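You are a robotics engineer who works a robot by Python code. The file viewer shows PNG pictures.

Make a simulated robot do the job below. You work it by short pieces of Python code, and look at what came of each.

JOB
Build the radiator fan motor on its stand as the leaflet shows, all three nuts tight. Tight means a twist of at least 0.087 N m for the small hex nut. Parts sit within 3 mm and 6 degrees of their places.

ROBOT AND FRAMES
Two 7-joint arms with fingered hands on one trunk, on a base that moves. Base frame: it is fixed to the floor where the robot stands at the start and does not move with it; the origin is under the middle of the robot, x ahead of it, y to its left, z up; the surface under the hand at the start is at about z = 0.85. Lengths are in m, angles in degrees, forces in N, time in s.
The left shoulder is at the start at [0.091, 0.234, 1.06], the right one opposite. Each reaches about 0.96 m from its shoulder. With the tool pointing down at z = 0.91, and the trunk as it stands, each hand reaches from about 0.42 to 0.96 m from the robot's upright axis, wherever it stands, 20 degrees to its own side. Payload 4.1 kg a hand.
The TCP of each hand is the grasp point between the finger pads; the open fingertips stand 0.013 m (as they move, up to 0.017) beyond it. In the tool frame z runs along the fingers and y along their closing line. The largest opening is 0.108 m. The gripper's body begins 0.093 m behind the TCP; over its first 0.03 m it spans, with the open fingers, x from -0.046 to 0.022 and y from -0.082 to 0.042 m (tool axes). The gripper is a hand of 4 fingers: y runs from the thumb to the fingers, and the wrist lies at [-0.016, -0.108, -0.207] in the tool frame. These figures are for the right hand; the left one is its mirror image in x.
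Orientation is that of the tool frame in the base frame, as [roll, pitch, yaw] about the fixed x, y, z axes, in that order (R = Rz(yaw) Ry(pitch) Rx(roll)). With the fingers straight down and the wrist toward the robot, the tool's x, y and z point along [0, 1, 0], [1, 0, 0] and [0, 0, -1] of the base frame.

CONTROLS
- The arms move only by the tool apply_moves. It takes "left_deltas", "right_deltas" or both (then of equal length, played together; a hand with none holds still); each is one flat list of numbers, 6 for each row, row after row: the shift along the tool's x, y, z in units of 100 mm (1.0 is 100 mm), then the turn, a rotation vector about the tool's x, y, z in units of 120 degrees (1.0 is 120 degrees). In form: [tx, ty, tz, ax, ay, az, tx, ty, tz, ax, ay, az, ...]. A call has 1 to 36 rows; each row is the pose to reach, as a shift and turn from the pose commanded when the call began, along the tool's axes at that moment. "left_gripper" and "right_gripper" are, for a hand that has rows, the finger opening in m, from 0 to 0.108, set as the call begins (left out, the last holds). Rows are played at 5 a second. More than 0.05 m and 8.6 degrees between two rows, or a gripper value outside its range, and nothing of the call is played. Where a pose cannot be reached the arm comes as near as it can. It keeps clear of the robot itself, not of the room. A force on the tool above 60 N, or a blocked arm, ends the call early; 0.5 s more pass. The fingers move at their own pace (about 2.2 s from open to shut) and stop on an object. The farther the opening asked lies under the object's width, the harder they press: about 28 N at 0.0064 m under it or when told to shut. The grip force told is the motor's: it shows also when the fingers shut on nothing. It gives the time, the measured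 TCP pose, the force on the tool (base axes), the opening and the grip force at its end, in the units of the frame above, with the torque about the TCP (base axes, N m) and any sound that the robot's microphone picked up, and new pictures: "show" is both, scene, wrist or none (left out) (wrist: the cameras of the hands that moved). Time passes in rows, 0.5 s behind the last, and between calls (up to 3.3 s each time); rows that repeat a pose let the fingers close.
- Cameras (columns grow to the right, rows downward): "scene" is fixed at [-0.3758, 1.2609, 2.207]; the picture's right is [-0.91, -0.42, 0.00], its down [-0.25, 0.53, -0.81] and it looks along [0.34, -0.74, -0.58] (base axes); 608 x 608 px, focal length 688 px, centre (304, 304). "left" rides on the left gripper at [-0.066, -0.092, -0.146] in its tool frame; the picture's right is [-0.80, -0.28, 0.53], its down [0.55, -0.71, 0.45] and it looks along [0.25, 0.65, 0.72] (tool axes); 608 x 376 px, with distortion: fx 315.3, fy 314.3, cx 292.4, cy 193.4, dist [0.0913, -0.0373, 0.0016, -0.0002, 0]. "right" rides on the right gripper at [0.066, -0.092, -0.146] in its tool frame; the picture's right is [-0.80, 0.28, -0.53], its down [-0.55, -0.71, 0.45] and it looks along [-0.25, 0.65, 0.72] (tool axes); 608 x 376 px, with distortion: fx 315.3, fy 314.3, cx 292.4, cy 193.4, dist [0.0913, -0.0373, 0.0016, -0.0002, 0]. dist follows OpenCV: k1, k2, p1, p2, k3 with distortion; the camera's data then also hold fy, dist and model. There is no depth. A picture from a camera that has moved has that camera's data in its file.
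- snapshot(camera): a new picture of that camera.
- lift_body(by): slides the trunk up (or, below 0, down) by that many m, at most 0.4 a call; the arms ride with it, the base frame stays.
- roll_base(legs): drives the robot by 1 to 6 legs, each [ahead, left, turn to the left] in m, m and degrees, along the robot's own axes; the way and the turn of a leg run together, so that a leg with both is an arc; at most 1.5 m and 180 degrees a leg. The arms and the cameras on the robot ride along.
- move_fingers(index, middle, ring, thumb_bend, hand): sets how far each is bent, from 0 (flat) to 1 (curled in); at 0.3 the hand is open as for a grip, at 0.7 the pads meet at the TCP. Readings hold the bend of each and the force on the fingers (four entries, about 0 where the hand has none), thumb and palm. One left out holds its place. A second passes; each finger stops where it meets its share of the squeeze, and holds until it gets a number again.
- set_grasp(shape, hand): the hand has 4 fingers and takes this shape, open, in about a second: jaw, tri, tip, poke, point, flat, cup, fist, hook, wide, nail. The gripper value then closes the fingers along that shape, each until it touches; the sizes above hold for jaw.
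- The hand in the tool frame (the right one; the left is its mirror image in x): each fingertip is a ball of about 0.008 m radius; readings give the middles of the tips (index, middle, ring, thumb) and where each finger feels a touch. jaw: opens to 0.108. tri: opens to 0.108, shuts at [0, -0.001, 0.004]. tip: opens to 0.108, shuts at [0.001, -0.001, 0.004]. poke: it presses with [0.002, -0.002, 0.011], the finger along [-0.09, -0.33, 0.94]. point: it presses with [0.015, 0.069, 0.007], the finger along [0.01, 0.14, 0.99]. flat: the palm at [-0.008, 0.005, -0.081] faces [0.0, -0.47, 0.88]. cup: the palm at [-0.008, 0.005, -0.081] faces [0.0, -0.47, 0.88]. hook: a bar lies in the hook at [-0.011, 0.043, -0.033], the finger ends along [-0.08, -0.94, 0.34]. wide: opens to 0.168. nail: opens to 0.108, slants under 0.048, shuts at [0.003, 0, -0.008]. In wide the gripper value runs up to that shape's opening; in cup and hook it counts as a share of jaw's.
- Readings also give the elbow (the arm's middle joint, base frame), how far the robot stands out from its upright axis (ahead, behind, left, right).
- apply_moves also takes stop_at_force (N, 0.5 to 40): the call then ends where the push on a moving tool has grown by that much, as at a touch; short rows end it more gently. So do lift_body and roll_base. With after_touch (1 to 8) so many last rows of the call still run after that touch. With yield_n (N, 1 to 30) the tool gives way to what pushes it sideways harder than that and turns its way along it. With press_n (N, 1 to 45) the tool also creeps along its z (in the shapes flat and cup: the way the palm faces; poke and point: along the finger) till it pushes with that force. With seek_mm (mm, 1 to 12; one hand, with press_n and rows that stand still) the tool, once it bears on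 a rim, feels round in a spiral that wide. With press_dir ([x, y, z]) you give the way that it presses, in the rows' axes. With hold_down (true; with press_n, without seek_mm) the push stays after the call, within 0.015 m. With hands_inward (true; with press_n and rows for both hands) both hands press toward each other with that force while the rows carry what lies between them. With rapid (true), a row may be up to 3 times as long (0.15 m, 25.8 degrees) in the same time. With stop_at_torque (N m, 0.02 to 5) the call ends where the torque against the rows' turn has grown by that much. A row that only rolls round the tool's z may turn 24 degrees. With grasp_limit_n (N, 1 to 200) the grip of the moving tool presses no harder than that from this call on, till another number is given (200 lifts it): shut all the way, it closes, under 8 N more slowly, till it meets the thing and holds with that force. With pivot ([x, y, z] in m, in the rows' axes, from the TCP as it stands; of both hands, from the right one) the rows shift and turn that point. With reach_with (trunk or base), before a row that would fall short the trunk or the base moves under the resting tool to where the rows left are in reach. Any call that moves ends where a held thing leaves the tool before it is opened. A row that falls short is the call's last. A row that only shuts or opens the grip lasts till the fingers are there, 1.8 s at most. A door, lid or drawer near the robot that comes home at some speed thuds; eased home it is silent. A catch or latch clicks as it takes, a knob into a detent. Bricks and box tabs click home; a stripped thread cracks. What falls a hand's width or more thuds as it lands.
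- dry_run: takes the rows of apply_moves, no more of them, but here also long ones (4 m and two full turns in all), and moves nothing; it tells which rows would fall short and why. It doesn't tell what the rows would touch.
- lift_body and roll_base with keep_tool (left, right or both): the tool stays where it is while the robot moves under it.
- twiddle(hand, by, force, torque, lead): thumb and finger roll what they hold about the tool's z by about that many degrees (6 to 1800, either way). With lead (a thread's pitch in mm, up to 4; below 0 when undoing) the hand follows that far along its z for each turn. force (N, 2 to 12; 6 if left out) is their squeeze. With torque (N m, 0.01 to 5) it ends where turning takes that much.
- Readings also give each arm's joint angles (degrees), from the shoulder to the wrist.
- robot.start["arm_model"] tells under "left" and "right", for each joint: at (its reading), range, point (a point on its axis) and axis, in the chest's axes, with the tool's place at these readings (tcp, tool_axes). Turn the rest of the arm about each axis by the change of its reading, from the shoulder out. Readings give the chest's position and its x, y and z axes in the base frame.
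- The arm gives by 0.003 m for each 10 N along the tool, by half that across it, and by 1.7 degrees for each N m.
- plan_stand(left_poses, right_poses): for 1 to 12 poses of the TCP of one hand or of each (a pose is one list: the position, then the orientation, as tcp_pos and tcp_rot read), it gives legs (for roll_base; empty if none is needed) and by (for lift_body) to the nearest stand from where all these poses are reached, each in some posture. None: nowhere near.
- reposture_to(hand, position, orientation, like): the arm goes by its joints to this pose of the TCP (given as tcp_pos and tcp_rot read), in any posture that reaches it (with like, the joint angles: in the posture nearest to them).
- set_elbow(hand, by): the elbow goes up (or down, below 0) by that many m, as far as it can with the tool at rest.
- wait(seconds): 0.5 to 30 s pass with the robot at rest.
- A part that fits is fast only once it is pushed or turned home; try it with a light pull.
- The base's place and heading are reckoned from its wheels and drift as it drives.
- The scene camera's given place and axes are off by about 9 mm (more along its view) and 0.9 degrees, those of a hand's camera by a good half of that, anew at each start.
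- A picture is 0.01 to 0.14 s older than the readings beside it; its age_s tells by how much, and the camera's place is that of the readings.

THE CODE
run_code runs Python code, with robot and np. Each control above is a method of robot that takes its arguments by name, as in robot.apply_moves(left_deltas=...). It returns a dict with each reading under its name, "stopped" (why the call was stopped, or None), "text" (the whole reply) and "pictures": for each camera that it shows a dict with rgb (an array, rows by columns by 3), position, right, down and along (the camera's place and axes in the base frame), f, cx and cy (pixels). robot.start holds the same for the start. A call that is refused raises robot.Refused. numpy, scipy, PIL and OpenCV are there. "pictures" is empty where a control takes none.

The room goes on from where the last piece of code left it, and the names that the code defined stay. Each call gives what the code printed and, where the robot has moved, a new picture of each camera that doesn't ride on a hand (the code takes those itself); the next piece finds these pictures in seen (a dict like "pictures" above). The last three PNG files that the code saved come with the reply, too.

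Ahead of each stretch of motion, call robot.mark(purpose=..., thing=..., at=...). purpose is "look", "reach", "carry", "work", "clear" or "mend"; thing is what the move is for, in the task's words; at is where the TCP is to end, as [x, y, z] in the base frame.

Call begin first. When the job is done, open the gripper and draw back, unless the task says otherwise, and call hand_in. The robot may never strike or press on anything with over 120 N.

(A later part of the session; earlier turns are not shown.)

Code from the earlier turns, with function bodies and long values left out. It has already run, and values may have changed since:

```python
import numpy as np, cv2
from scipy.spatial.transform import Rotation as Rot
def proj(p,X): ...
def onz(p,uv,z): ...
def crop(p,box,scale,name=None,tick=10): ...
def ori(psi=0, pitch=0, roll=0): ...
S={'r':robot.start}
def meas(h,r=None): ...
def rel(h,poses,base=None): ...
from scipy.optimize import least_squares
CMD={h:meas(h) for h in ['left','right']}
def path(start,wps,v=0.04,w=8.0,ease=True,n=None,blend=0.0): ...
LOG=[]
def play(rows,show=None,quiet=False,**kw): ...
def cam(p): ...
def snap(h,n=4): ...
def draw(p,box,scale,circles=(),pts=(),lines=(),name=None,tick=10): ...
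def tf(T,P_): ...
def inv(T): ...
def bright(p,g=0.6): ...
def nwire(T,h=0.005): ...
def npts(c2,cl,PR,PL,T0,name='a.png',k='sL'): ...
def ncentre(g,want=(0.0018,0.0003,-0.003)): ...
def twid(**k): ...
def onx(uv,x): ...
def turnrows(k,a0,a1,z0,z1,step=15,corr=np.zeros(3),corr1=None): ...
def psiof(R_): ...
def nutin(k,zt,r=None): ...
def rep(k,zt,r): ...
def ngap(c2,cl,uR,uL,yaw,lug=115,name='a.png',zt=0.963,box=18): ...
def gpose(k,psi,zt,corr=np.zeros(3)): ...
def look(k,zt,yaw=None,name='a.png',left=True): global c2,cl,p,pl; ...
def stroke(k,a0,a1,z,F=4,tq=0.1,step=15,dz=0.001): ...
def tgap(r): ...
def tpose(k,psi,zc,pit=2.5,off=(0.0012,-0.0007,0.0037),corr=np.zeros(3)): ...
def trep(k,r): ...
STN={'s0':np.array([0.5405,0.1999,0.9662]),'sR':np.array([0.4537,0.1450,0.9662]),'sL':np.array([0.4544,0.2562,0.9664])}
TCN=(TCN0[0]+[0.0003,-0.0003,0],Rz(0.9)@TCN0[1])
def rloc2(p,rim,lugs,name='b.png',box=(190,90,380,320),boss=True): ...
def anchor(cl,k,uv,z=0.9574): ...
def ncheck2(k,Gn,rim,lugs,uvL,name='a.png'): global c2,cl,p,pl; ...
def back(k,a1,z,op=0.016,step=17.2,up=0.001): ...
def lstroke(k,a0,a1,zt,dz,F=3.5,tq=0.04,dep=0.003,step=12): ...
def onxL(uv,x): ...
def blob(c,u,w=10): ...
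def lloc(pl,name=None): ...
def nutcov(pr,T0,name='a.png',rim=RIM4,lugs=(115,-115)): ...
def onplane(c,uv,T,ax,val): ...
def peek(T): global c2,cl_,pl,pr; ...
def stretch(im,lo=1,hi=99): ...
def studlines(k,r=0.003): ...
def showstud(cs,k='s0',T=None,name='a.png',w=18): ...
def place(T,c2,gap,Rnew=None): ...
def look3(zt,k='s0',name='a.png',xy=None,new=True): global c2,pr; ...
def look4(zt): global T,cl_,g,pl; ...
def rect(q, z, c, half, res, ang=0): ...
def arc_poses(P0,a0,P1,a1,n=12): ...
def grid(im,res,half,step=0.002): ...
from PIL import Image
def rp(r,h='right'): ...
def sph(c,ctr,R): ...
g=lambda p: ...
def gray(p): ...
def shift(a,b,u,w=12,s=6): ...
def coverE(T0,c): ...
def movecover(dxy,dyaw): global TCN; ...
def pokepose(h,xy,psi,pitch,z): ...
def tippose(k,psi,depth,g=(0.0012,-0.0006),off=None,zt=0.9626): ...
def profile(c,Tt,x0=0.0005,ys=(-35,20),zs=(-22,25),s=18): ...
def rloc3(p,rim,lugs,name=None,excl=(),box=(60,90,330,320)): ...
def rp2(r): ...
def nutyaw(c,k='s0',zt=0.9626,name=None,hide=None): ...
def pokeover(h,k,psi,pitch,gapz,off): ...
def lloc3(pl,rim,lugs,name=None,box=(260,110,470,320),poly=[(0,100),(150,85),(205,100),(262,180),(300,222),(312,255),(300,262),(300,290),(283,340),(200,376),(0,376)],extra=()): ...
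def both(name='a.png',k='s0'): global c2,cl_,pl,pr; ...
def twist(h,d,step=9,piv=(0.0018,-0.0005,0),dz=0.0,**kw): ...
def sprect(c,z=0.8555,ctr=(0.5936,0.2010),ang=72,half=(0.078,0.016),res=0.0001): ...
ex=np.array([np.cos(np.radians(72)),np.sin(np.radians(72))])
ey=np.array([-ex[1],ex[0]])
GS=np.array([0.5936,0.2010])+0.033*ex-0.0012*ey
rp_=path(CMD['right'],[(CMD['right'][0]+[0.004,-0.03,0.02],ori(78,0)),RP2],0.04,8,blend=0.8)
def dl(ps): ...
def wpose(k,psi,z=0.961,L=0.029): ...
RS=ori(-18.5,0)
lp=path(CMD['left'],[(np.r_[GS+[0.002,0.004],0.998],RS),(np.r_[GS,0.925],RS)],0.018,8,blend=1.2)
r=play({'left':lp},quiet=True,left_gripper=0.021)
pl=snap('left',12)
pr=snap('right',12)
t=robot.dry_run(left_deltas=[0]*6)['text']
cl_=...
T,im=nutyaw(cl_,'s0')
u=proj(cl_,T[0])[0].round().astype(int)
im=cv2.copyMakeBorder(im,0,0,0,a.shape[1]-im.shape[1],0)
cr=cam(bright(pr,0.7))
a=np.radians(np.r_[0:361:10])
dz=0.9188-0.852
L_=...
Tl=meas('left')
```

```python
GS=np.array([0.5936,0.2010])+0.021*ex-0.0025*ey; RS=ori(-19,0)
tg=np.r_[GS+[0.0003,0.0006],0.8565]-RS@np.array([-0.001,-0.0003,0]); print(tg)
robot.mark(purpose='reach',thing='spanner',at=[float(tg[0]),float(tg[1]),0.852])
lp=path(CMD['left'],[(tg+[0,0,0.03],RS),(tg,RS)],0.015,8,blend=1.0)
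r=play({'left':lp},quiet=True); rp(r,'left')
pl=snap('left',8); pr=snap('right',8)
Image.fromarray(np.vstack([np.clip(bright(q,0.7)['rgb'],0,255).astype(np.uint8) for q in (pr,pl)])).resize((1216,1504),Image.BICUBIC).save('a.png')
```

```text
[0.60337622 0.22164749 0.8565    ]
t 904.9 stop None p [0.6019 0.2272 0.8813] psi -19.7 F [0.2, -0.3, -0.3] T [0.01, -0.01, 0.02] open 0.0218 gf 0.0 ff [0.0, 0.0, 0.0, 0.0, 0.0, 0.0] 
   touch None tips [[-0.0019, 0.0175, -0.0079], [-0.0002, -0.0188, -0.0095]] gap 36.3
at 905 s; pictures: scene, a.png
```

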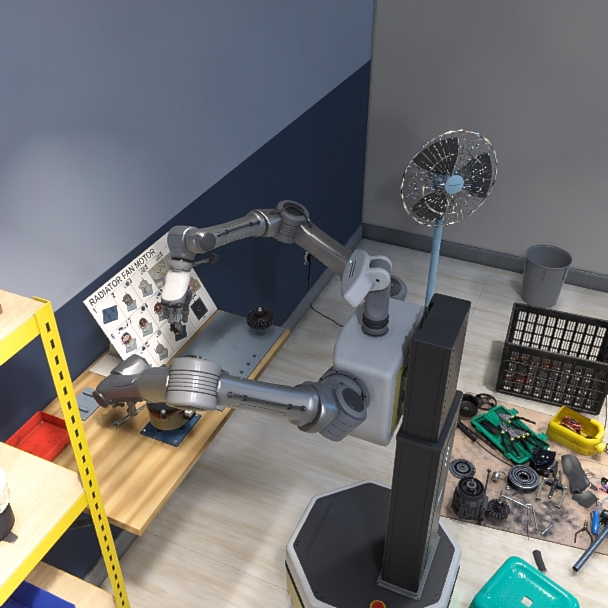

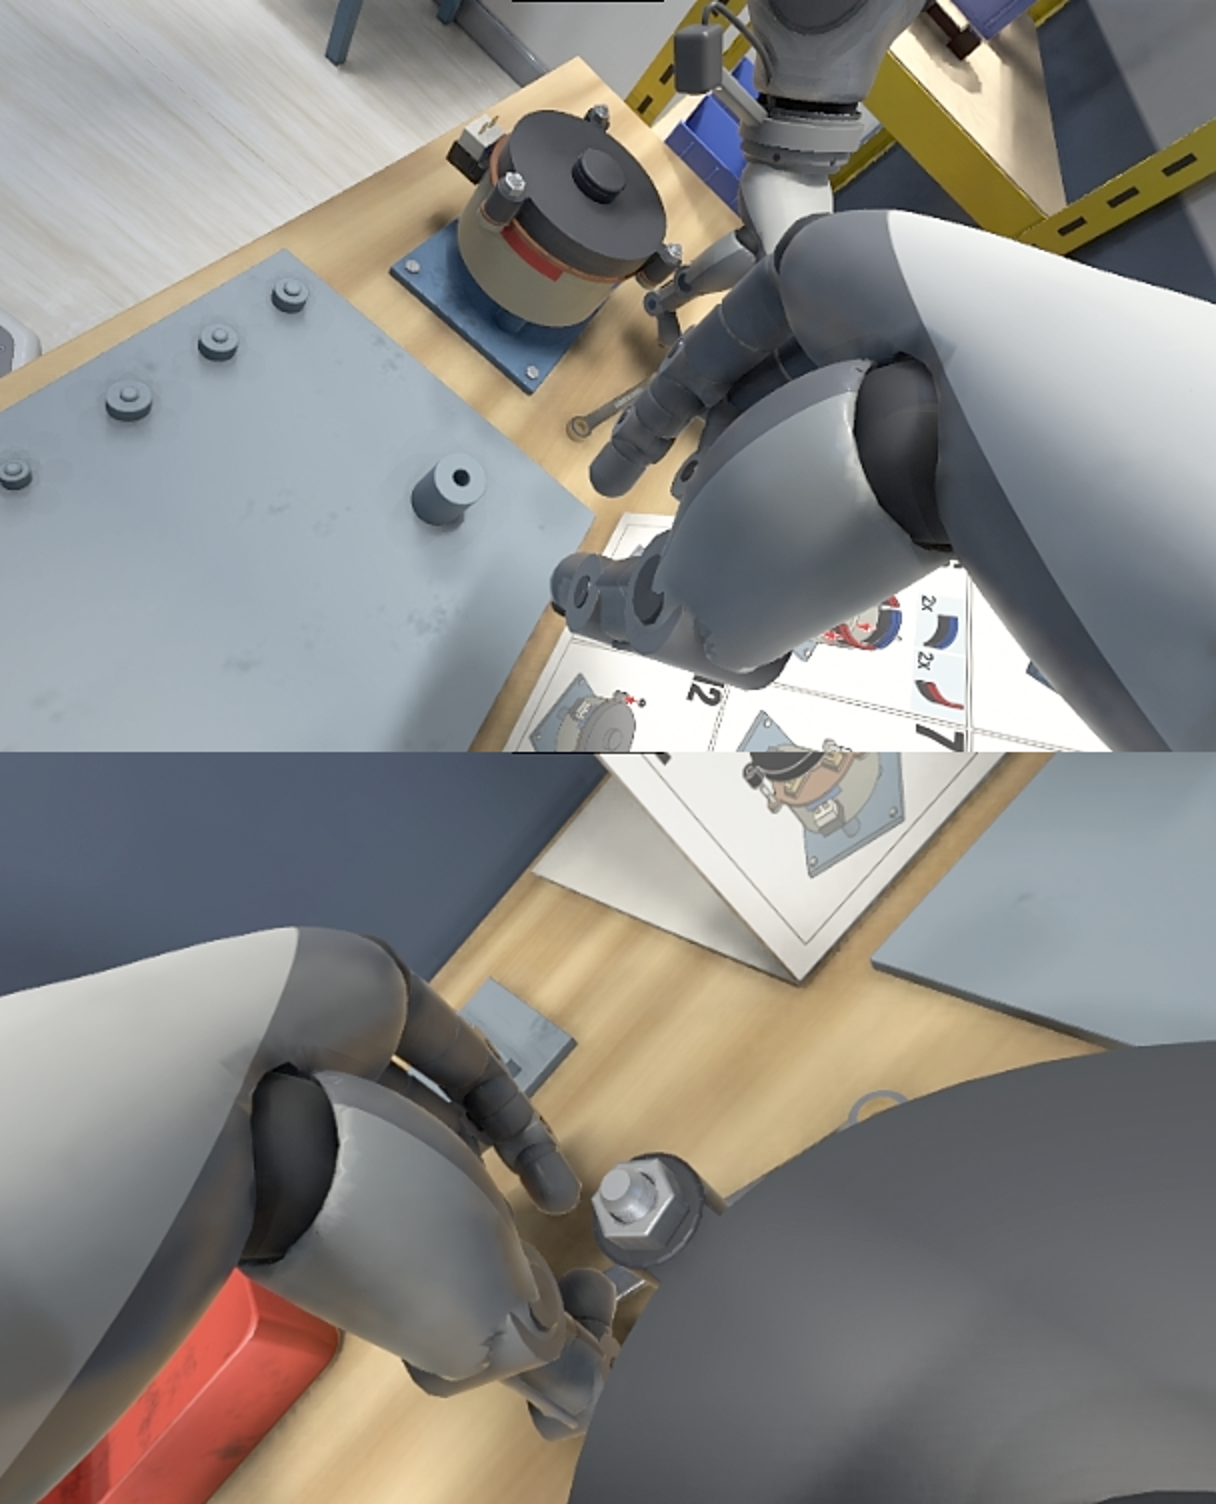

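```python
print(S['r']['text']); print(robot.dry_run(left_deltas=[0]*6)['text']); print(CMD['left'][0])
print([(j['range'],) for j in robot.start['arm_model']['left']['joints']] if isinstance(robot.start['arm_model']['left'],dict) and 'joints' in robot.start['arm_model']['left'] else str(robot.start['arm_model']['left'])[:1500])
```

```text
time_s: 904.9
left_tcp_pos: [0.6019, 0.2272, 0.8813]
left_tcp_rot: [-179.6, 0.5, 70.3]
left_force: [0.2, -0.3, -0.3]
left_wrist_torque: [0.01, -0.01, 0.02]
left_opening: 0.0218
left_gripper_force: 0.0
left_shape: nail
left_bend: [0.71, 0.93, 0.95, 0.3]
left_finger forces: [0.0, 0.0, 0.0, 0.0, 0.0, 0.0]
left_fingertips: [[-0.0019, 0.0175, -0.0079], [0.0097, -0.0037, -0.051], [0.0268, -0.0081, -0.0588], [-0.0002, -0.0188, -0.0095]]
left_joint angles: [-55.6, 146.6, 33.3, 93.4, -43.0, 18.7, 172.0]
left_elbow: [0.2379, 0.3986, 1.2569]
left hand out of reach, approached as far as the arm can: row 4 (row 4: joint 2, 7 at its end (1 is at the shoulder); short by 0.007 m and 1.0 degrees)
right_tcp_pos: [0.5598, -0.0153, 1.0193]
right_tcp_rot: [-180.0, -0.1, -170.3]
right_force: [-0.6, 0.4, 0.2]
right_wrist_torque: [-0.05, -0.03, -0.01]
right_opening: 0.0243
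right_gripper_force: 0.3
right_shape: tip
right_bend: [0.62, 0.93, 0.95, 0.61]
right_finger forces: [0.0, 0.1, 0.0, 0.0, 0.0, 0.1]
right_fingertips: [[0.0, 0.0176, 0.0044], [-0.0097, -0.0048, -0.0506], [-0.0272, -0.0084, -0.0599], [-0.0014, -0.019, 0.0035]]
right_joint angles: [100.7, 41.5, -67.7, 90.7, 123.9, -66.9, -29.1]
right_elbow: [0.4008, -0.4052, 1.1855]
left joints allow a turn about the tool's z of: [10.0, 0.0]
trunk travel left (down, up): [-0.552, 0.388]
robot x, y, heading: [-0.0406, -0.0697, 0.1]
stands out: [0.7, 0.289, 0.552, 0.399]
chest position: [-0.0369, -0.0695, 1.045]
chest axes: [[1.0, -0.0008, -0.0045], [0.0008, 1.0, -0.0013], [0.0045, 0.0013, 1.0]]
every row is in reach
left fingertips at the last pose, as now bent (base frame): [[0.619, 0.218, 0.89], [0.603, 0.236, 0.933], [0.605, 0.254, 0.941], [0.585, 0.232, 0.891]]
[0.60337622 0.22164749 0.8565    ]
{'at': [77.27, 63.31, -25.98, 113.12, 75.52, -110.95, 56.01], 'range': [[-66.0, 170.0], [-23.0, 147.0], [-147.0, 147.0], [2.0, 144.0], [-164.0, 164.0], [-115.0, 115.0], [-172.0, 172.0]], 'point': [[0.0657, 0.1658, 0.0006], [0.0869, 0.2344, 0.0168], [0.1645, 0.3186, 0.0248], [0.3615, 0.4986, 0.0651], [0.4082, 0.4316, 0.1391], [0.4955, 0.2942, 0.3069], [0.5289, 0.2942, 0.2632]], 'axis': [[0.0012, -0.9554, -0.2954], [0.2166, -0.2882, 0.9328], [-0.6758, -0.7338, -0.0698], [0.5385, -0.4268, -0.7266], [-0.1975, 0.7743, -0.6012], [-0.6585, -0.5591, -0.5037], [-0.6075, -0.0001, 0.7943]], 'slides': [False, False, False, False, False, False, False], 'tcp': [0.6052, 0.278, 0.1007], 'tool_axes': [[0.0, 1.0, 0.0001], [1.0, 0.0, 0.0072], [0.0072, 0.0001, -1.0]]}
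at 905 s; pictures: scene
```

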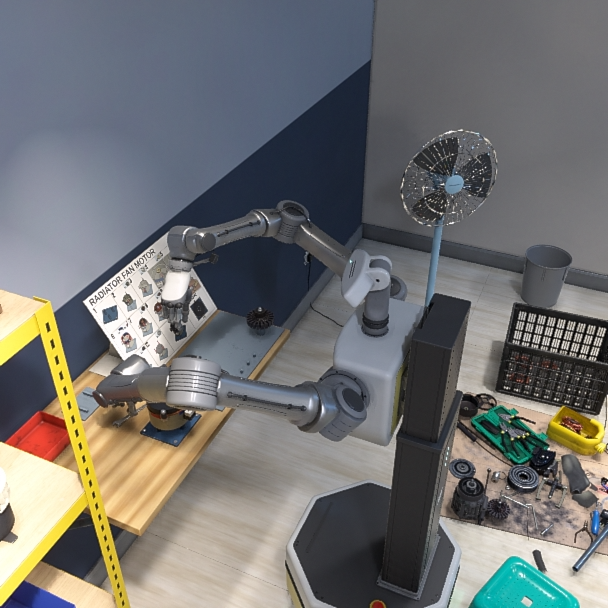

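```python
print([np.round(q[0],4) for q in lp]); CMD['left']=lp[3]; print(tf(CMD['left'],np.array(S['r']['left_fingertips'])).round(4))
M=robot.start['arm_model']['left']; RNG=np.array(M['range'])
def fk(q,chest,M=M):
    Rr=np.eye(3); t=np.zeros(3)
    for i in range(7):
        a=np.array(M['axis'][i]); a/=np.linalg.norm(a); p=np.array(M['point'][i]); Ri=Rot.from_rotvec(a*np.radians(q[i]-M['at'][i])).as_matrix()
        t=t+Rr@(p-Ri@p); Rr=Rr@Ri
    return (chest[0]+chest[1]@(Rr@np.array(M['tcp'])+t),chest[1]@Rr@np.array(M['tool_axes']).T)
CH=(np.array(S['r']['chest position']),np.array(S['r']['chest axes']).T); q0=np.array(S['r']['left_joint angles'])
T_=fk(q0,CH); print(T_[0],psiof(T_[1]))
def ikm(P_,q0,dz=0):
    ch=(CH[0]+[0,0,dz],CH[1])
    def res(q):
        T_=fk(q,ch); m=np.minimum(q-RNG[:,0],RNG[:,1]-q)
        return np.r_[(T_[0]-P_[0])*3000,Rot.from_matrix(T_[1]@P_[1].T).as_rotvec(degrees=True)*10,np.exp(-m/12)*3]
    s=least_squares(res,q0); m=np.minimum(s.x-RNG[:,0],RNG[:,1]-s.x); return s.x,m.min(),m.argmin()+1
def wpose(k,psi,z=0.961,L=0.040): 
    return (np.r_[STN[k][:2]-L*np.array([np.cos(np.radians(psi+90)),np.sin(np.radians(psi+90))]),z],ori(psi,0))
tests=[('pick',(np.r_[tg[:2],0.85],RS))]+[('%s %d'%(k,a),wpose(k,a)) for k,a in (('s0',54),('s0',-6),('s0',-46),('sR',6),('sR',-40),('sL',-39),('sL',-80),('sL',-99),('sL',-140))]
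for nm,qq,dz in (('now',q0,0),('now',q0,-0.06),('now',q0,-0.12),('normal',np.array([90,80,-60,90,100,-70,0.]),0)):
    print(nm,dz)
    for n,P_ in tests:
        q,m,j=ikm(P_,qq,dz); print('   ',n,q.round(0),'margin %.0f j%d'%(m,j))
```

```text
[array([0.6052, 0.23  , 0.9123]), array([0.6043, 0.2261, 0.9001]), array([0.6037, 0.2232, 0.8877]), array([0.6034, 0.2218, 0.8751]), array([0.6034, 0.2216, 0.8623]), array([0.6034, 0.2216, 0.8565])]
[[0.6193 0.2143 0.883 ]
 [0.6031 0.2322 0.9261]
 [0.6045 0.2498 0.9339]
 [0.5856 0.2277 0.8846]]
[0.59742147 0.22729269 0.88462105] -19.64686979079721
now 0
    pick [-57. 151.  28.  95. -32.  11. 164.] margin -4 j2
    s0 54 [-25. 190. -10. 112.  14.  16. 207.] margin -43 j2
    s0 -6 [-24. 166.   5. 114. -18.   8. 179.] margin -19 j2
    s0 -46 [-48. 137.  41. 104. -37.  33. 148.] margin 10 j2
    sR 6 [-52. 143.  66. 141.  71. -65. 104.] margin 3 j4
    sR -40 [-23. 145.  18. 125. -36.  17. 163.] margin 2 j2
    sL -39 [-12. 130.   3. 120. -40.  29. 152.] margin 17 j2
    sL -80 [-36. 124.  26. 108. -24.  55. 101.] margin 23 j2
    sL -99 [-42. 129.  28. 101. -19.  68.  80.] margin 18 j2
    sL -140 [-54. 140.  37.  85. -23.  93.  45.] margin 7 j2
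now -0.06
    pick [-49. 150.  27.  94. -33.  18. 166.] margin -3 j2
    s0 54 [-21. 190. -12. 105.   8.  29. 210.] margin -43 j2
    s0 -6 [-18. 164.   6. 110. -21.  19. 182.] margin -17 j2
    s0 -46 [-44. 136.  45. 100. -38.  42. 151.] margin 11 j2
    sR 6 [ -4. 178.  -0. 126. -12.  14. 194.] margin -31 j2
    sR -40 [-15. 143.  19. 121. -33.  27. 163.] margin 4 j2
    sL -39 [ -3. 130.   3. 117. -37.  38. 153.] margin 17 j2
    sL -80 [-33. 123.  32. 103. -26.  64. 108.] margin 24 j2
    sL -99 [-39. 128.  34.  97. -20.  76.  86.] margin 19 j2
    sL -140 [-51. 139.  41.  82. -23. 101.  49.] margin 8 j2
now -0.12
    pick [-43. 148.  27.  92. -33.  26. 168.] margin -1 j2
    s0 54 [-18. 190. -13.  96.   4.  41. 212.] margin -43 j2
    s0 -6 [-14. 163.   7. 104. -22.  29. 183.] margin -16 j2
    s0 -46 [-41. 136.  49.  94. -37.  51. 153.] margin 11 j2
    sR 6 [  1. 176.   0. 119. -14.  25. 196.] margin -29 j2
    sR -40 [-10. 142.  21. 115. -30.  37. 164.] margin 5 j2
    sL -39 [  1. 131.   6. 111. -34.  47. 154.] margin 16 j2
    sL -80 [-32. 124.  39.  98. -25.  72. 112.] margin 23 j2
    sL -99 [-38. 128.  40.  91. -20.  84.  91.] margin 19 j2
    sL -140 [-47. 141.  42.  76. -21. 108.  51.] margin 6 j2
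normal 0
    pick [ 44.  65. -35. 119.  59. -73.  37.] margin 25 j4
    s0 54 [ 121.   62. -114.  122.   83.  -85.  132.] margin 22 j4
    s0 -6 [ 63.  71. -43. 134.  66. -88.  68.] margin 10 j4
    s0 -46 [ 50.  71. -22. 129.  88. -79.  19.] margin 15 j4
    sR 6 [  76.   68.  -54.  148.   68. -101.   99.] margin -4 j4
    sR -40 [ 48.  61. -15. 147.  81. -94.  42.] margin -3 j4
    sL -39 [ 132.  105. -125.  143.   93.  -44.   22.] margin 1 j4
    sL -80 [ 37.  92. -12. 126. 127. -73. -31.] margin 18 j4
    sL -99 [ 47.  90. -23. 119. 135. -84. -51.] margin 25 j4
    sL -140 [ 102.   86.  -90.  106.  147.  -96. -100.] margin 17 j5
at 905 s; pictures: none, as the robot has not moved
```

```python
CMD['left']=meas('left')
def jac(q):
    T0_=fk(q,CH); J=[]
    for i in range(7):
        d=q.copy(); d[i]+=0.01; T1=fk(d,CH); J.append(np.r_[(T1[0]-T0_[0])*200,Rot.from_matrix(T1[1]@T0_[1].T).as_rotvec(degrees=True)]/0.01)
    return T0_,np.array(J).T
def elbow(q):
    Rr=np.eye(3); t=np.zeros(3)
    for i in range(3):
        a=np.array(M['axis'][i]); a/=np.linalg.norm(a); p=np.array(M['point'][i]); Ri=Rot.from_rotvec(a*np.radians(q[i]-M['at'][i])).as_matrix()
        t=t+Rr@(p-Ri@p); Rr=Rr@Ri
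    return CH[0]+CH[1]@(Rr@np.array(M['point'][3])+t)
def corr(q,P_):
    for _ in range(6):
        T_,J=jac(q); e=np.r_[(P_[0]-T_[0])*200,Rot.from_matrix(P_[1]@T_[1].T).as_rotvec(degrees=True)]; q=q+np.linalg.lstsq(J,e,rcond=1e-4)[0]
    return q
def manifold(q,P_,sgn,n=45,st=8):
    q=corr(q,P_); out=[]; prev=None
    for i in range(n):
        m=np.minimum(q-RNG[:,0],RNG[:,1]-q); out.append((q.round(0),round(m.min()),m.argmin()+1,elbow(q).round(2)))
        v=np.linalg.svd(jac(q)[1])[2][-1]
        if prev is None: v*=np.sign(v[0])*sgn
        elif v@prev<0: v=-v
        prev=v; q=corr(q+v*st,P_)
    return out
for P_ in (fk(q0,CH),(np.array([0.58,0.27,1.01]),ori(-45,10))):
    qq=ikm(P_,q0)[0] if P_[0][2]>1 else q0
    for o in manifold(qq,P_,+1)[::3]: print(*o)
    print()
```

```text
[-56. 147.  33.  93. -43.  19. 172.] 0 7 [0.24 0.4  1.26]
[-51. 150.  24.  96. -27.  14. 159.] -3 2 [0.24 0.39 1.27]
[-49. 152.  19. 100. -10.  10. 144.] -5 2 [0.24 0.37 1.28]
[-47. 154.  16. 104.   7.   7. 129.] -7 2 [0.24 0.36 1.29]
[-46. 155.  14. 107.  24.   4. 112.] -8 2 [0.24 0.36 1.3 ]
[-45. 156.  15. 110.  41.   2.  96.] -9 2 [0.24 0.35 1.3 ]
[-45. 155.  17. 112.  58.  -2.  80.] -8 2 [0.24 0.35 1.3 ]
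[-46. 152.  24. 113.  73.  -8.  64.] -5 2 [0.24 0.37 1.29]
[-54. 145.  38. 113.  78. -19.  55.] 2 2 [0.23 0.41 1.26]
[-65. 140.  54. 113.  77. -28.  50.] 1 1 [0.23 0.44 1.22]
[-79. 137.  72. 112.  75. -37.  47.] -13 1 [0.22 0.46 1.19]
[-93. 136.  89. 112.  73. -44.  44.] -27 1 [0.22 0.47 1.15]
[-107.  138.  107.  112.   71.  -51.   41.] -41 1 [0.22 0.48 1.11]
[-120.  141.  124.  112.   67.  -59.   38.] -54 1 [0.22 0.48 1.07]
[-131.  148.  141.  112.   64.  -69.   33.] -65 1 [0.23 0.47 1.01]

[-47. 134.  32.  91.  -9.  37. 115.] 13 2 [0.17 0.46 1.25]
[-39. 138.  19.  94.   5.  35. 105.] 9 2 [0.17 0.44 1.28]
[-33. 144.   9.  98.  20.  35.  93.] 3 2 [0.17 0.41 1.31]
[-30. 151.  -0. 101.  37.  37.  80.] -4 2 [0.18 0.37 1.33]
[-29. 160.  -8. 103.  53.  42.  69.] -13 2 [0.19 0.32 1.35]
[-31. 171. -17. 105.  67.  52.  60.] -24 2 [0.22 0.26 1.36]
[-35. 182. -26. 105.  78.  65.  56.] -35 2 [0.25 0.19 1.35]
[-42. 193. -36. 105.  88.  79.  54.] -46 2 [0.29 0.13 1.32]
[-51. 202. -48. 105.  98.  93.  55.] -55 2 [0.32 0.09 1.27]
[-61. 209. -60. 104. 108. 106.  58.] -62 2 [0.35 0.07 1.2 ]
[-72. 212. -72. 103. 118. 118.  63.] -65 2 [0.37 0.07 1.14]
[-84. 213. -84. 101. 131. 127.  71.] -66 2 [0.38 0.08 1.08]
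[-94. 212. -95.  99. 146. 132.  81.] -65 2 [0.38 0.1  1.03]
[-102.  209. -105.   96.  161.  135.   92.] -62 2 [0.38 0.14 0.99]
[-109.  205. -114.   93.  178.  135.  105.] -58 2 [0.37 0.17 0.96]
at 905 s; pictures: none, as the robot has not moved
```

```python
qn=np.array([50,70,-35,115,70,-75,30.])
for PA,PB in (((np.array([0.59,0.25,1.03]),ori(-30,0)),(np.array([0.60,0.24,1.03]),ori(-19,0))),((np.array([0.59,0.27,1.05]),ori(-35,10)),(np.array([0.59,0.25,1.05]),ori(-22,5)))):
    qa,ma,_=ikm(PA,q0); qb,mb,_=ikm(PB,qn); print(qa.round(0),ma,qb.round(0),mb)
    for s in np.linspace(0,1,11):
        q=qa+(qb-qa)*s; T_=fk(q,CH); print('  ',T_[0].round(3),'z-axis',T_[1][:,2].round(2),'cam',tf(T_,np.array([-0.066,-0.092,-0.146]))[0].round(2),'elbow',elbow(q).round(2))
```

```text
[-48. 139.  42.  85. -37.  43. 155.] 8.115974161374396 [ 82.  83. -60. 114.  87. -68.  36.] 29.709943828435783
   [0.59 0.25 1.03] z-axis [ 0. -0. -1.] cam [0.48 0.24 1.18] elbow [0.19 0.43 1.27]
   [0.607 0.275 1.118] z-axis [ 0.28 -0.11 -0.95] cam [0.46 0.28 1.23] elbow [0.14 0.45 1.28]
   [0.615 0.318 1.198] z-axis [ 0.53 -0.18 -0.83] cam [0.44 0.32 1.26] elbow [0.1  0.47 1.27]
   [0.614 0.375 1.257] z-axis [ 0.71 -0.18 -0.68] cam [0.43 0.36 1.29] elbow [0.07 0.49 1.25]
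   [0.611 0.436 1.282] z-axis [ 0.82 -0.13 -0.56] cam [0.43 0.39 1.29] elbow [0.06 0.51 1.22]
   [0.616 0.483 1.269] z-axis [ 0.84 -0.08 -0.54] cam [0.44 0.42 1.28] elbow [0.06 0.53 1.18]
   [0.63  0.497 1.226] z-axis [ 0.79 -0.07 -0.6 ] cam [0.47 0.42 1.26] elbow [0.08 0.54 1.15]
   [0.649 0.469 1.167] z-axis [ 0.68 -0.11 -0.73] cam [0.49 0.4  1.23] elbow [0.11 0.54 1.13]
   [0.657 0.403 1.109] z-axis [ 0.49 -0.16 -0.86] cam [0.51 0.34 1.21] elbow [0.15 0.53 1.12]
   [0.642 0.318 1.062] z-axis [ 0.25 -0.14 -0.96] cam [0.51 0.28 1.19] elbow [0.19 0.51 1.13]
   [0.6  0.24 1.03] z-axis [-0. -0. -1.] cam [0.49 0.21 1.18] elbow [0.23 0.49 1.15]
[-45. 133.  38.  88. -24.  37. 138.] 14.11920444547681 [ 69.  83. -41. 116.  86. -71.  32.] 27.79241915573867
   [0.59 0.27 1.05] z-axis [ 0.14 -0.1  -0.98] cam [0.46 0.28 1.18] elbow [0.16 0.46 1.26]
   [0.609 0.297 1.131] z-axis [ 0.41 -0.17 -0.9 ] cam [0.45 0.31 1.22] elbow [0.12 0.47 1.26]
   [0.617 0.34  1.2  ] z-axis [ 0.62 -0.19 -0.76] cam [0.44 0.34 1.25] elbow [0.09 0.49 1.25]
   [0.617 0.393 1.247] z-axis [ 0.76 -0.15 -0.63] cam [0.43 0.37 1.27] elbow [0.07 0.51 1.22]
   [0.615 0.443 1.264] z-axis [ 0.82 -0.09 -0.56] cam [0.44 0.39 1.27] elbow [0.06 0.52 1.2 ]
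   [0.617 0.479 1.25 ] z-axis [ 0.83 -0.05 -0.56] cam [0.45 0.41 1.26] elbow [0.06 0.53 1.17]
   [0.626 0.486 1.213] z-axis [ 0.77 -0.04 -0.63] cam [0.46 0.41 1.25] elbow [0.08 0.54 1.14]
   [0.636 0.458 1.164] z-axis [ 0.66 -0.08 -0.75] cam [0.48 0.39 1.23] elbow [0.11 0.54 1.12]
   [0.639 0.4   1.116] z-axis [ 0.49 -0.13 -0.86] cam [0.49 0.34 1.21] elbow [0.14 0.53 1.11]
   [0.625 0.325 1.077] z-axis [ 0.29 -0.13 -0.95] cam [0.49 0.29 1.19] elbow [0.18 0.52 1.11]
   [0.59 0.25 1.05] z-axis [ 0.08 -0.03 -1.  ] cam [0.47 0.23 1.19] elbow [0.22 0.5  1.12]
at 905 s; pictures: none, as the robot has not moved
```

```python
for i in (353,354,355,361,362,-5,-4,-2): print(i,LOG[i]['time_s'],LOG[i]['left_tcp_pos'],LOG[i]['left_joint angles'],LOG[i]['left_elbow'])
def connect(P_,verbose=False):
    qq,m,_=ikm(P_,q0); best=(-99,None)
    for sg in (1,-1):
        mm=99; ms=manifold(qq,P_,sg,n=50,st=7)
        for j,o in enumerate(ms):
            mm=min(mm,o[1])
            if mm<-8: break
            if o[0][0]>35 and o[0][5]<-35 and o[0][1]<115:
                if mm>best[0]: best=(mm,ms[:j+1])
                break
    return qq.round(0),best
for x,y,z,psi,pit in [(0.447,0.21,1.0,-14,18),(0.46,0.26,1.0,-30,18),(0.50,0.26,1.0,-25,20),(0.50,0.27,1.0,-25,35),(0.55,0.26,1.0,-25,35),(0.55,0.26,1.0,-25,50),(0.60,0.26,1.0,-25,50),(0.47,0.28,1.02,-20,25)]:
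    qq,b=connect((np.array([x,y,z]),ori(psi,pit))); print((x,y,z,psi,pit),qq,b[0],None if b[1] is None else [ (o[0].astype(int).tolist(),o[3].tolist()) for o in b[1][::max(1,len(b[1])//4)]])
```

```text
353 868.9 [0.4846, 0.3621, 1.012] [90.7, 109.9, -76.2, 124.1, 105.1, -56.1, 13.1] [0.0647, 0.5288, 1.1879]
354 872.6 [0.447, 0.211, 0.9729] [1.2, 138.1, -17.9, 144.5, -1.0, -19.9, 129.2] [0.0546, 0.4288, 1.3276]
355 874.1 [0.445, 0.211, 0.9673] [-0.1, 136.8, -17.6, 144.7, -1.8, -21.2, 128.7] [0.0566, 0.4379, 1.3194]
361 887.7 [0.4441, 0.2111, 0.9684] [-0.3, 137.1, -17.7, 144.3, -3.2, -20.7, 130.3] [0.0618, 0.4358, 1.3197]
362 890.3 [0.4546, 0.2579, 0.9783] [16.1, 127.1, -33.3, 131.4, -9.2, 6.1, 117.0] [0.0301, 0.4834, 1.2649]
-5 898.4 [0.4564, 0.2698, 0.9983] [19.4, 128.8, -35.1, 129.2, -7.3, 10.2, 116.5] [0.0205, 0.4768, 1.2777]
-4 900.5 [0.5359, 0.2685, 0.9966] [-16.7, 145.4, -4.5, 113.7, 3.7, 14.7, 125.4] [0.123, 0.3931, 1.3388]
-2 903.9 [0.6065, 0.2326, 0.9188] [-50.4, 146.4, 31.2, 92.3, -40.9, 22.9, 171.6] [0.2249, 0.3977, 1.2773]
(0.447, 0.21, 1.0, -14, 18) [  4. 144. -19. 141.  -7. -13. 140.] -99 None
(0.46, 0.26, 1.0, -30, 18) [ 20. 123. -30. 124. -35.  15. 145.] -99 None
(0.5, 0.26, 1.0, -25, 20) [ -2. 126. -11. 121. -28.   7. 143.] -99 None
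(0.5, 0.27, 1.0, -25, 35) [-45. 103.  34. 131.  11. -11.  87.] 1 [([-45, 103, 34, 131, 11, -11, 87], [0.03, 0.54, 1.14]), ([-21, 97, 17, 137, 37, -21, 60], [0.03, 0.55, 1.09]), ([-1, 78, 14, 141, 57, -43, 35], [0.06, 0.55, 0.97]), ([15, 51, 21, 142, 62, -74, 19], [0.14, 0.47, 0.83]), ([32, 24, 33, 142, 57, -106, 4], [0.26, 0.32, 0.77])]
(0.55, 0.26, 1.0, -25, 35) [-71. 114.  60. 112. -48.  -1. 152.] -99 None
(0.55, 0.26, 1.0, -25, 50) [-60. 115.  44. 112. -80. -21. 184.] -99 None
(0.6, 0.26, 1.0, -25, 50) [-69. 122.  53. 104. -82. -22. 189.] -99 None
(0.47, 0.28, 1.02, -20, 25) [ 27. 128. -40. 128. -32.   2. 147.] -99 None
at 905 s; pictures: none, as the robot has not moved
```

```python
def track(q,poses):
    for P_ in poses:
        q=corr(q,P_)
        for _ in range(12):
            v=np.linalg.svd(jac(q)[1])[2][-1]; cost=lambda q:np.sum(np.exp(-np.minimum(q-RNG[:,0],RNG[:,1]-q)/10))
            c0=cost(q); best=min((cost(q+v*s),s) for s in (-1.5,0,1.5))
            if best[1]==0: break
            q=corr(q+v*best[1],P_)
    return q
P0_=fk(q0,CH)
for x,y,z,psi,pit in [(0.50,0.27,1.01,-25,35),(0.53,0.30,1.01,-25,35),(0.53,0.30,1.01,-15,30),(0.56,0.33,1.0,-15,35),(0.50,0.33,1.01,-20,25),(0.56,0.36,1.0,-10,25)]:
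    P_=(np.array([x,y,z]),ori(psi,pit)); ps=path(P0_,[(np.array([0.60,0.24,0.99]),ori(-25,0)),P_],0.04,8); q=track(q0,ps)
    print((x,y,z,psi,pit),q.round(0),elbow(q).round(2))
    for sg in (1,-1):
        ms=manifold(q,P_,sg,n=40,st=7)
        s=[]
        for j,o in enumerate(ms):
            if o[1]<-3: break
            if j%5==0: s.append('%s e%.2f m%d'%(o[0].astype(int).tolist(),o[3][2],o[1]))
        print('    ',sg,' | '.join(s[1:]))
```

```text
(0.5, 0.27, 1.01, -25, 35) [ 79. 115. -92. 127. -38.  -1. 137.] [0.03 0.53 1.18]
     1 [89, 115, -104, 131, -18, -5, 115] e1.17 m13 | [107, 116, -121, 134, -2, -8, 97] e1.16 m10 | [126, 117, -139, 136, 13, -12, 80] e1.15 m8
     -1 [89, 115, -98, 124, -59, 3, 159] e1.17 m13 | [112, 115, -119, 123, -70, 7, 169] e1.16 m3 | [137, 117, -141, 121, -78, 11, 175] e1.15 m-3
(0.53, 0.3, 1.01, -25, 35) [-19. 104.  14. 113. -49.   9. 149.] [0.05 0.54 1.14]
     1 [-5, 97, 9, 111, -70, 20, 168] e1.09 m4
     -1 [-36, 106, 26, 115, -30, 4, 130] e1.15 m29 | [-48, 107, 36, 119, -8, 0, 108] e1.16 m18 | [-42, 106, 31, 124, 15, -5, 85] e1.15 m20 | [-27, 103, 20, 128, 35, -11, 64] e1.13 m16 | [-11, 96, 13, 132, 54, -21, 44] e1.09 m12 | [2, 80, 13, 133, 65, -40, 28] e0.99 m11 | [13, 60, 18, 134, 66, -63, 17] e0.88 m10
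(0.53, 0.3, 1.01, -15, 30) [  5. 122. -21. 124. -16.  -9. 130.] [0.05 0.5  1.24]
     1 [13, 118, -26, 129, 6, -14, 106] e1.22 m15 | [32, 114, -42, 133, 19, -19, 90] e1.19 m11 | [56, 113, -66, 135, 23, -21, 85] e1.18 m9 | [81, 112, -91, 135, 24, -22, 82] e1.18 m9 | [106, 112, -116, 135, 24, -23, 79] e1.17 m9 | [130, 113, -140, 135, 26, -24, 76] e1.16 m7
     -1 [1, 125, -17, 120, -39, -6, 156] e1.25 m16
(0.56, 0.33, 1.0, -15, 35) [-15. 112.  -0. 117. -19.  -8. 125.] [0.06 0.53 1.18]
     1 [-13, 114, -2, 113, -42, -5, 150] e1.19 m22
     -1 [-36, 111, 21, 117, -13, -9, 118] e1.17 m27 | [-61, 110, 46, 116, -12, -9, 116] e1.17 m5
(0.5, 0.33, 1.01, -20, 25) [ 33. 121. -47. 120. -26.   7. 135.] [0.02 0.51 1.23]
     1 [47, 118, -57, 117, -47, 13, 155] e1.21 m17 | [71, 117, -76, 116, -59, 18, 164] e1.19 m8 | [96, 116, -99, 116, -66, 21, 169] e1.17 m3 | [122, 117, -122, 115, -71, 25, 172] e1.16 m0 | [148, 120, -143, 114, -78, 31, 175] e1.13 m-3
     -1 [29, 123, -46, 125, -2, 3, 111] e1.24 m19 | [30, 124, -46, 130, 22, -2, 87] e1.24 m14 | [39, 122, -50, 134, 46, -8, 65] e1.23 m10 | [60, 119, -66, 136, 59, -15, 50] e1.20 m8 | [85, 118, -89, 137, 63, -20, 44] e1.18 m7 | [111, 118, -112, 137, 64, -24, 40] e1.16 m7 | [136, 121, -135, 136, 66, -30, 36] e1.13 m8
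(0.56, 0.36, 1.0, -10, 25) [ -8. 124. -12. 116.  -0.  -5. 118.] [0.07 0.49 1.25]
     1 [-5, 120, -11, 121, 23, -11, 93] e1.23 m23 | [-4, 113, -4, 124, 44, -21, 70] e1.19 m20 | [-25, 111, 19, 124, 47, -23, 65] e1.18 m20 | [-50, 111, 43, 122, 47, -24, 64] e1.17 m16
     -1 [-9, 125, -10, 111, -24, -1, 143] e1.25 m22 | [-10, 124, -6, 107, -48, 4, 167] e1.25 m5
at 905 s; pictures: none, as the robot has not moved
```

```python
t=robot.dry_run(left_deltas=[0]*6)['text']; print(t)
PA=(np.array([0.565,0.225,1.05]),ori(-32,4))
robot.mark(purpose='mend',thing='spanner',at=[float(v) for v in PA[0]])
lp=path(CMD['left'],[(np.array([0.603,0.235,0.99]),ori(-27,0)),PA],0.04,8,blend=0.8)
t=robot.dry_run(left_deltas=rel('left',lp))['text']; print(t)
if t.startswith('every'):
    r=play({'left':lp},quiet=True); rp(r,'left'); print(r['left_joint angles'])
    PB=(np.array([0.585,0.225,1.04]),ori(-19,0)); qb,mb,_=ikm(PB,qn); print(qb.round(0),mb)
    try:
        r=robot.reposture_to(hand='left',position=[float(v) for v in PB[0]],orientation=[float(v) for v in Rot.from_matrix(PB[1]).as_euler('xyz',degrees=True)],like=[float(v) for v in qb]); S['r']=r; LOG.append(r); CMD['left']=PB
        print(r['text']); print(robot.dry_run(left_deltas=[0]*6)['text']); print(tf(CMD['left'],np.array(S['r']['left_fingertips'])).round(4))
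    except robot.Refused as e: print('refused',e)
```

```text
every row is in reach
left fingertips at the last pose, as now bent (base frame): [[0.619, 0.218, 0.89], [0.603, 0.236, 0.933], [0.605, 0.254, 0.941], [0.585, 0.232, 0.891]]
every row is in reach
left fingertips at the last pose, as now bent (base frame): [[0.579, 0.212, 1.06], [0.564, 0.235, 1.101], [0.57, 0.252, 1.109], [0.549, 0.233, 1.058]]
t 906.7 stop None p [0.5662 0.2252 1.0525] psi -31.9 F [0.2, 0.0, 1.0] T [0.02, -0.01, -0.04] open 0.0216 gf 0.1 ff [0.1, 0.0, 0.0, 0.0, 0.0, 0.0] 
   touch None tips [[-0.0019, 0.0175, -0.0079], [-0.0002, -0.0188, -0.0095]] gap 36.3
[-37.0, 136.3, 35.2, 93.3, -35.3, 38.9, 156.1]
[ 81.  82. -56. 117.  87. -71.  39.] 26.85253991591074
time_s: 911.0
left_tcp_pos: [0.5837, 0.225, 1.0396]
left_tcp_rot: [-180.0, 0.0, 71.1]
left_force: [0.3, 0.1, -0.8]
left_wrist_torque: [-0.01, 0.0, -0.01]
left_opening: 0.0216
left_gripper_force: 0.1
left_shape: nail
left_bend: [0.71, 0.93, 0.95, 0.3]
left_finger forces: [0.1, 0.0, 0.0, 0.1, 0.0, 0.1]
left_fingertips: [[-0.0019, 0.0175, -0.0079], [0.0097, -0.0037, -0.051], [0.0268, -0.0081, -0.0588], [-0.0002, -0.0188, -0.0095]]
left_joint angles: [80.3, 82.8, -54.6, 118.0, 86.8, -71.7, 39.1]
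left_elbow: [0.2349, 0.4894, 1.1516]
right_tcp_pos: [0.5597, -0.0156, 1.0192]
right_tcp_rot: [-180.0, -0.1, -170.3]
right_force: [0.1, 0.0, 0.6]
right_wrist_torque: [0.0, 0.03, -0.04]
right_opening: 0.0243
right_gripper_force: 0.0
right_shape: tip
right_bend: [0.62, 0.93, 0.95, 0.61]
right_finger forces: [0.1, 0.1, 0.1, 0.1, 0.1, 0.0]
right_fingertips: [[0.0, 0.0176, 0.0044], [-0.0097, -0.0048, -0.0506], [-0.0272, -0.0084, -0.0599], [-0.0014, -0.019, 0.0035]]
right_joint angles: [100.7, 41.5, -67.8, 90.8, 123.9, -66.8, -29.1]
right_elbow: [0.4039, -0.4066, 1.1845]
trunk travel left (down, up): [-0.552, 0.388]
robot x, y, heading: [-0.0406, -0.0697, 0.1]
stands out: [0.684, 0.289, 0.634, 0.399]
chest position: [-0.0371, -0.0695, 1.0453]
chest axes: [[1.0, -0.0009, -0.0044], [0.0009, 1.0, -0.0013], [0.0044, 0.0013, 1.0]]
every row is in reach
left fingertips at the last pose, as now bent (base frame): [[0.601, 0.217, 1.048], [0.584, 0.235, 1.091], [0.586, 0.253, 1.099], [0.567, 0.231, 1.049]]
[[0.6009 0.2175 1.0479]
 [0.5847 0.2354 1.091 ]
 [0.5861 0.253  1.0988]
 [0.5672 0.2309 1.0495]]
at 911 s; pictures: scene
```

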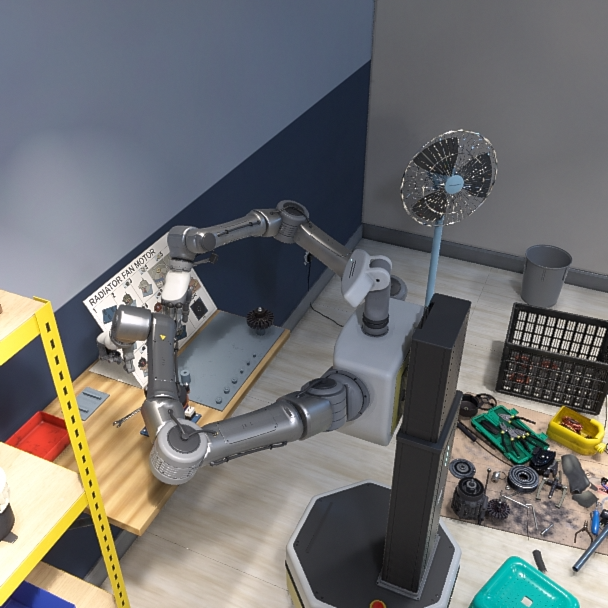

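```python
def jpts(q):
    Rr=np.eye(3); t=np.zeros(3); out=[]
    for i in range(7):
        a=np.array(M['axis'][i]); a/=np.linalg.norm(a); p=np.array(M['point'][i]); out.append(CH[0]+CH[1]@(Rr@p+t)); Ri=Rot.from_rotvec(a*np.radians(q[i]-M['at'][i])).as_matrix()
        t=t+Rr@(p-Ri@p); Rr=Rr@Ri
    return np.array(out)
q1=np.array(S['r']['left_joint angles'])
lp=path(CMD['left'],[(np.r_[tg[:2]+[0,0.004],0.975],RS),(np.r_[tg[:2],0.90],RS)],0.035,8,blend=1.0)
q=track(q1,lp+[(tg,RS)]); print(q.round(0)); print(jpts(q).round(3))
t=robot.dry_run(left_deltas=rel('left',lp+[(tg,RS)]))['text']; print(t)
robot.mark(purpose='reach',thing='spanner',at=[float(tg[0]),float(tg[1]),0.852])
r=play({'left':lp},quiet=True); rp(r,'left'); print(r['left_joint angles']); print(jpts(np.array(r['left_joint angles'])).round(3)[3:])
pl=snap('left',8); pr=snap('right',8)
cl_=lloc3(pl,np.r_[-60:-12:1.0,12:60:1.0],[0],poly=[(0,100),(150,85),(205,100),(262,180),(292,222),(312,255),(320,300),(320,345),(200,376),(0,376)])
print('vis-reading L',((cl_['T'][0]-meas('left')[0])*1000).round(1))
Image.fromarray(np.vstack([np.clip(bright(q,0.7)['rgb'],0,255).astype(np.uint8) for q in (pr,pl)])).resize((1216,1504),Image.BICUBIC).save('a.png')
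```

```text
[ 53.  73. -49. 119.  63. -64.  42.]
[[0.029 0.096 1.045]
 [0.046 0.167 1.053]
 [0.098 0.269 1.044]
 [0.247 0.493 1.023]
 [0.332 0.424 1.026]
 [0.506 0.272 1.063]
 [0.538 0.261 1.02 ]]
every row is in reach
left fingertips at the last pose, as now bent (base frame): [[0.62, 0.214, 0.865], [0.603, 0.231, 0.908], [0.605, 0.25, 0.916], [0.585, 0.228, 0.866]]
t 912.5 stop None p [0.6035 0.2224 0.8997] psi -18.9 F [-0.1, 0.6, -0.1] T [0.01, 0.02, 0.05] open 0.0216 gf 0.0 ff [0.0, 0.0, 0.0, 0.0, 0.1, 0.0] 
   touch None tips [[-0.0019, 0.0175, -0.0079], [-0.0002, -0.0188, -0.0095]] gap 36.3
[67.1, 79.9, -61.6, 120.8, 69.6, -59.1, 44.5]
[[0.24  0.498 1.093]
 [0.325 0.428 1.091]
 [0.5   0.274 1.11 ]
 [0.532 0.264 1.066]]
localize d [-0.1  0.1 -1.1] [ 0.07  0.18 -0.11] res []
vis-reading L [-0.3  0.5 -1.5]
at 913 s; pictures: scene, a.png
```

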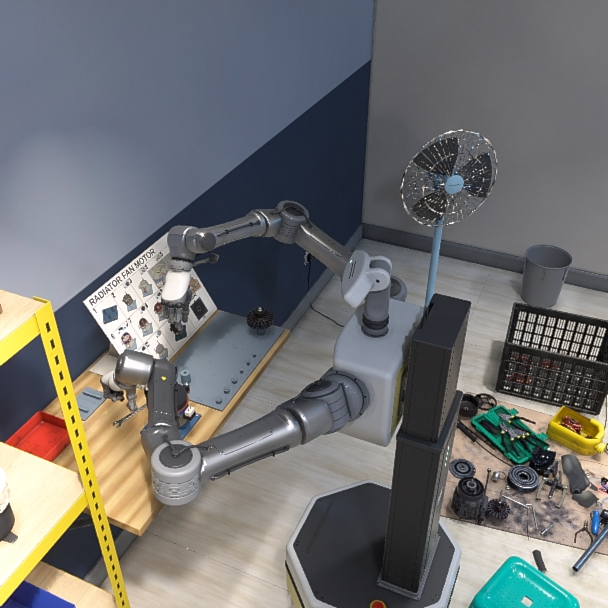

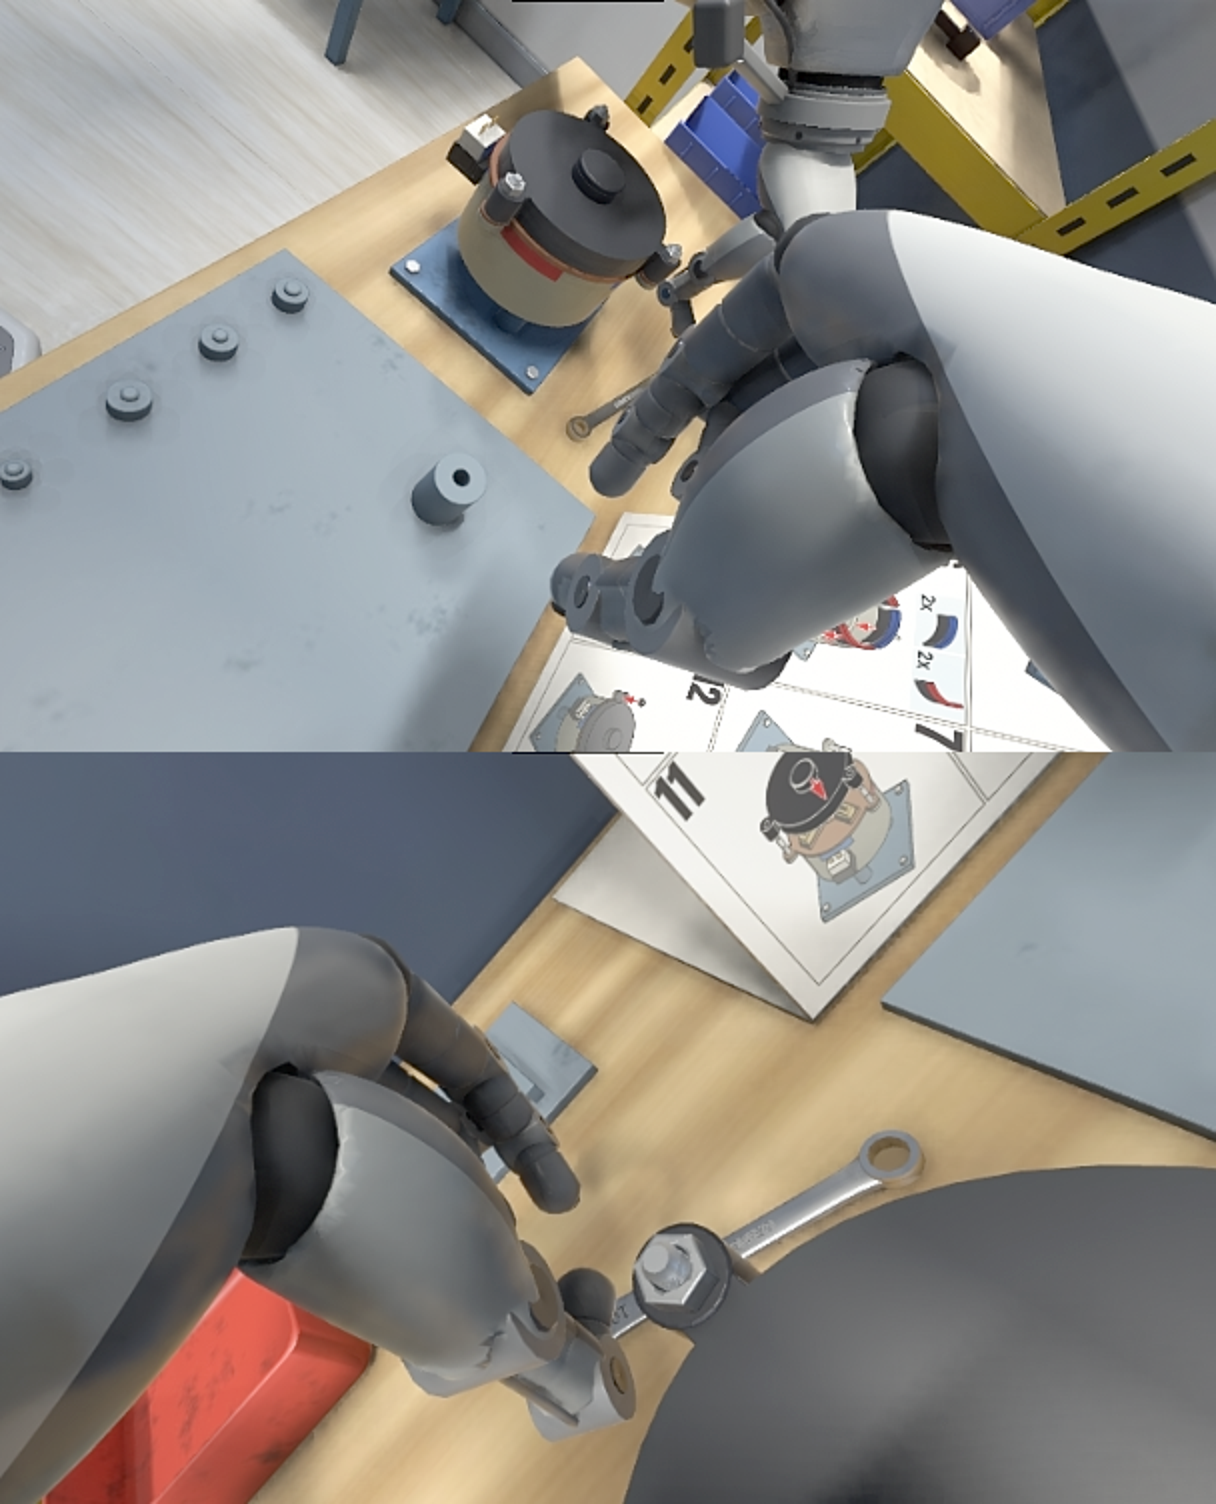

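```python
tg2=np.r_[tg[:2]+[0,-0.0007],0.8555]
lp=path(CMD['left'],[(tg2,RS)],0.012,8)
r=play({'left':lp},quiet=True,stop_at_force=4); rp(r,'left')
def synccmd(h):
    import re
    t=robot.dry_run(**{h+'_deltas':[0]*6})['text']; A=np.array(eval(t.split('(base frame):')[1].split('\n')[0])); B=tf(CMD[h],np.array(S['r'][h+'_fingertips'])); d=(A-B).mean(0)
    if np.abs(d).max()>0.0006: CMD[h]=(CMD[h][0]+d,CMD[h][1]); print('  CMD corrected by',(d*1000).round(1))
if r['stopped'] is None:
    r=play({'left':[CMD['left']]*3},quiet=True,press_n=3); rp(r,'left'); synccmd('left')
pl=snap('left',8); pr=snap('right',8)
Image.fromarray(np.hstack([crop(bright(pr,0.7),(270,20,420,240),4,None,tick=0),crop(bright(pl,0.7),(200,120,420,340),4,None,tick=0)])).save('a.png')
```

```text
t 914.8 stop None p [0.6028 0.2211 0.855 ] psi -18.9 F [0.2, 0.2, 0.2] T [0.0, -0.01, -0.01] open 0.0216 gf 0.2 ff [0.0, 0.1, 0.1, 0.1, 0.2, 0.1] 
   touch None tips [[-0.0019, 0.0175, -0.0079], [-0.0002, -0.0188, -0.0095]] gap 36.3
  CMD reset to measured
t 915.8 stop None p [0.6038 0.2205 0.8519] psi -18.9 F [0.1, 0.2, 0.1] T [0.03, 0.02, -0.01] open 0.0216 gf 0.0 ff [0.0, 0.0, 0.0, 0.0, 0.0, 0.1] 
   touch None tips [[-0.0019, 0.0175, -0.0079], [-0.0002, -0.0188, -0.0095]] gap 36.3
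at 916 s; pictures: scene, a.png
```

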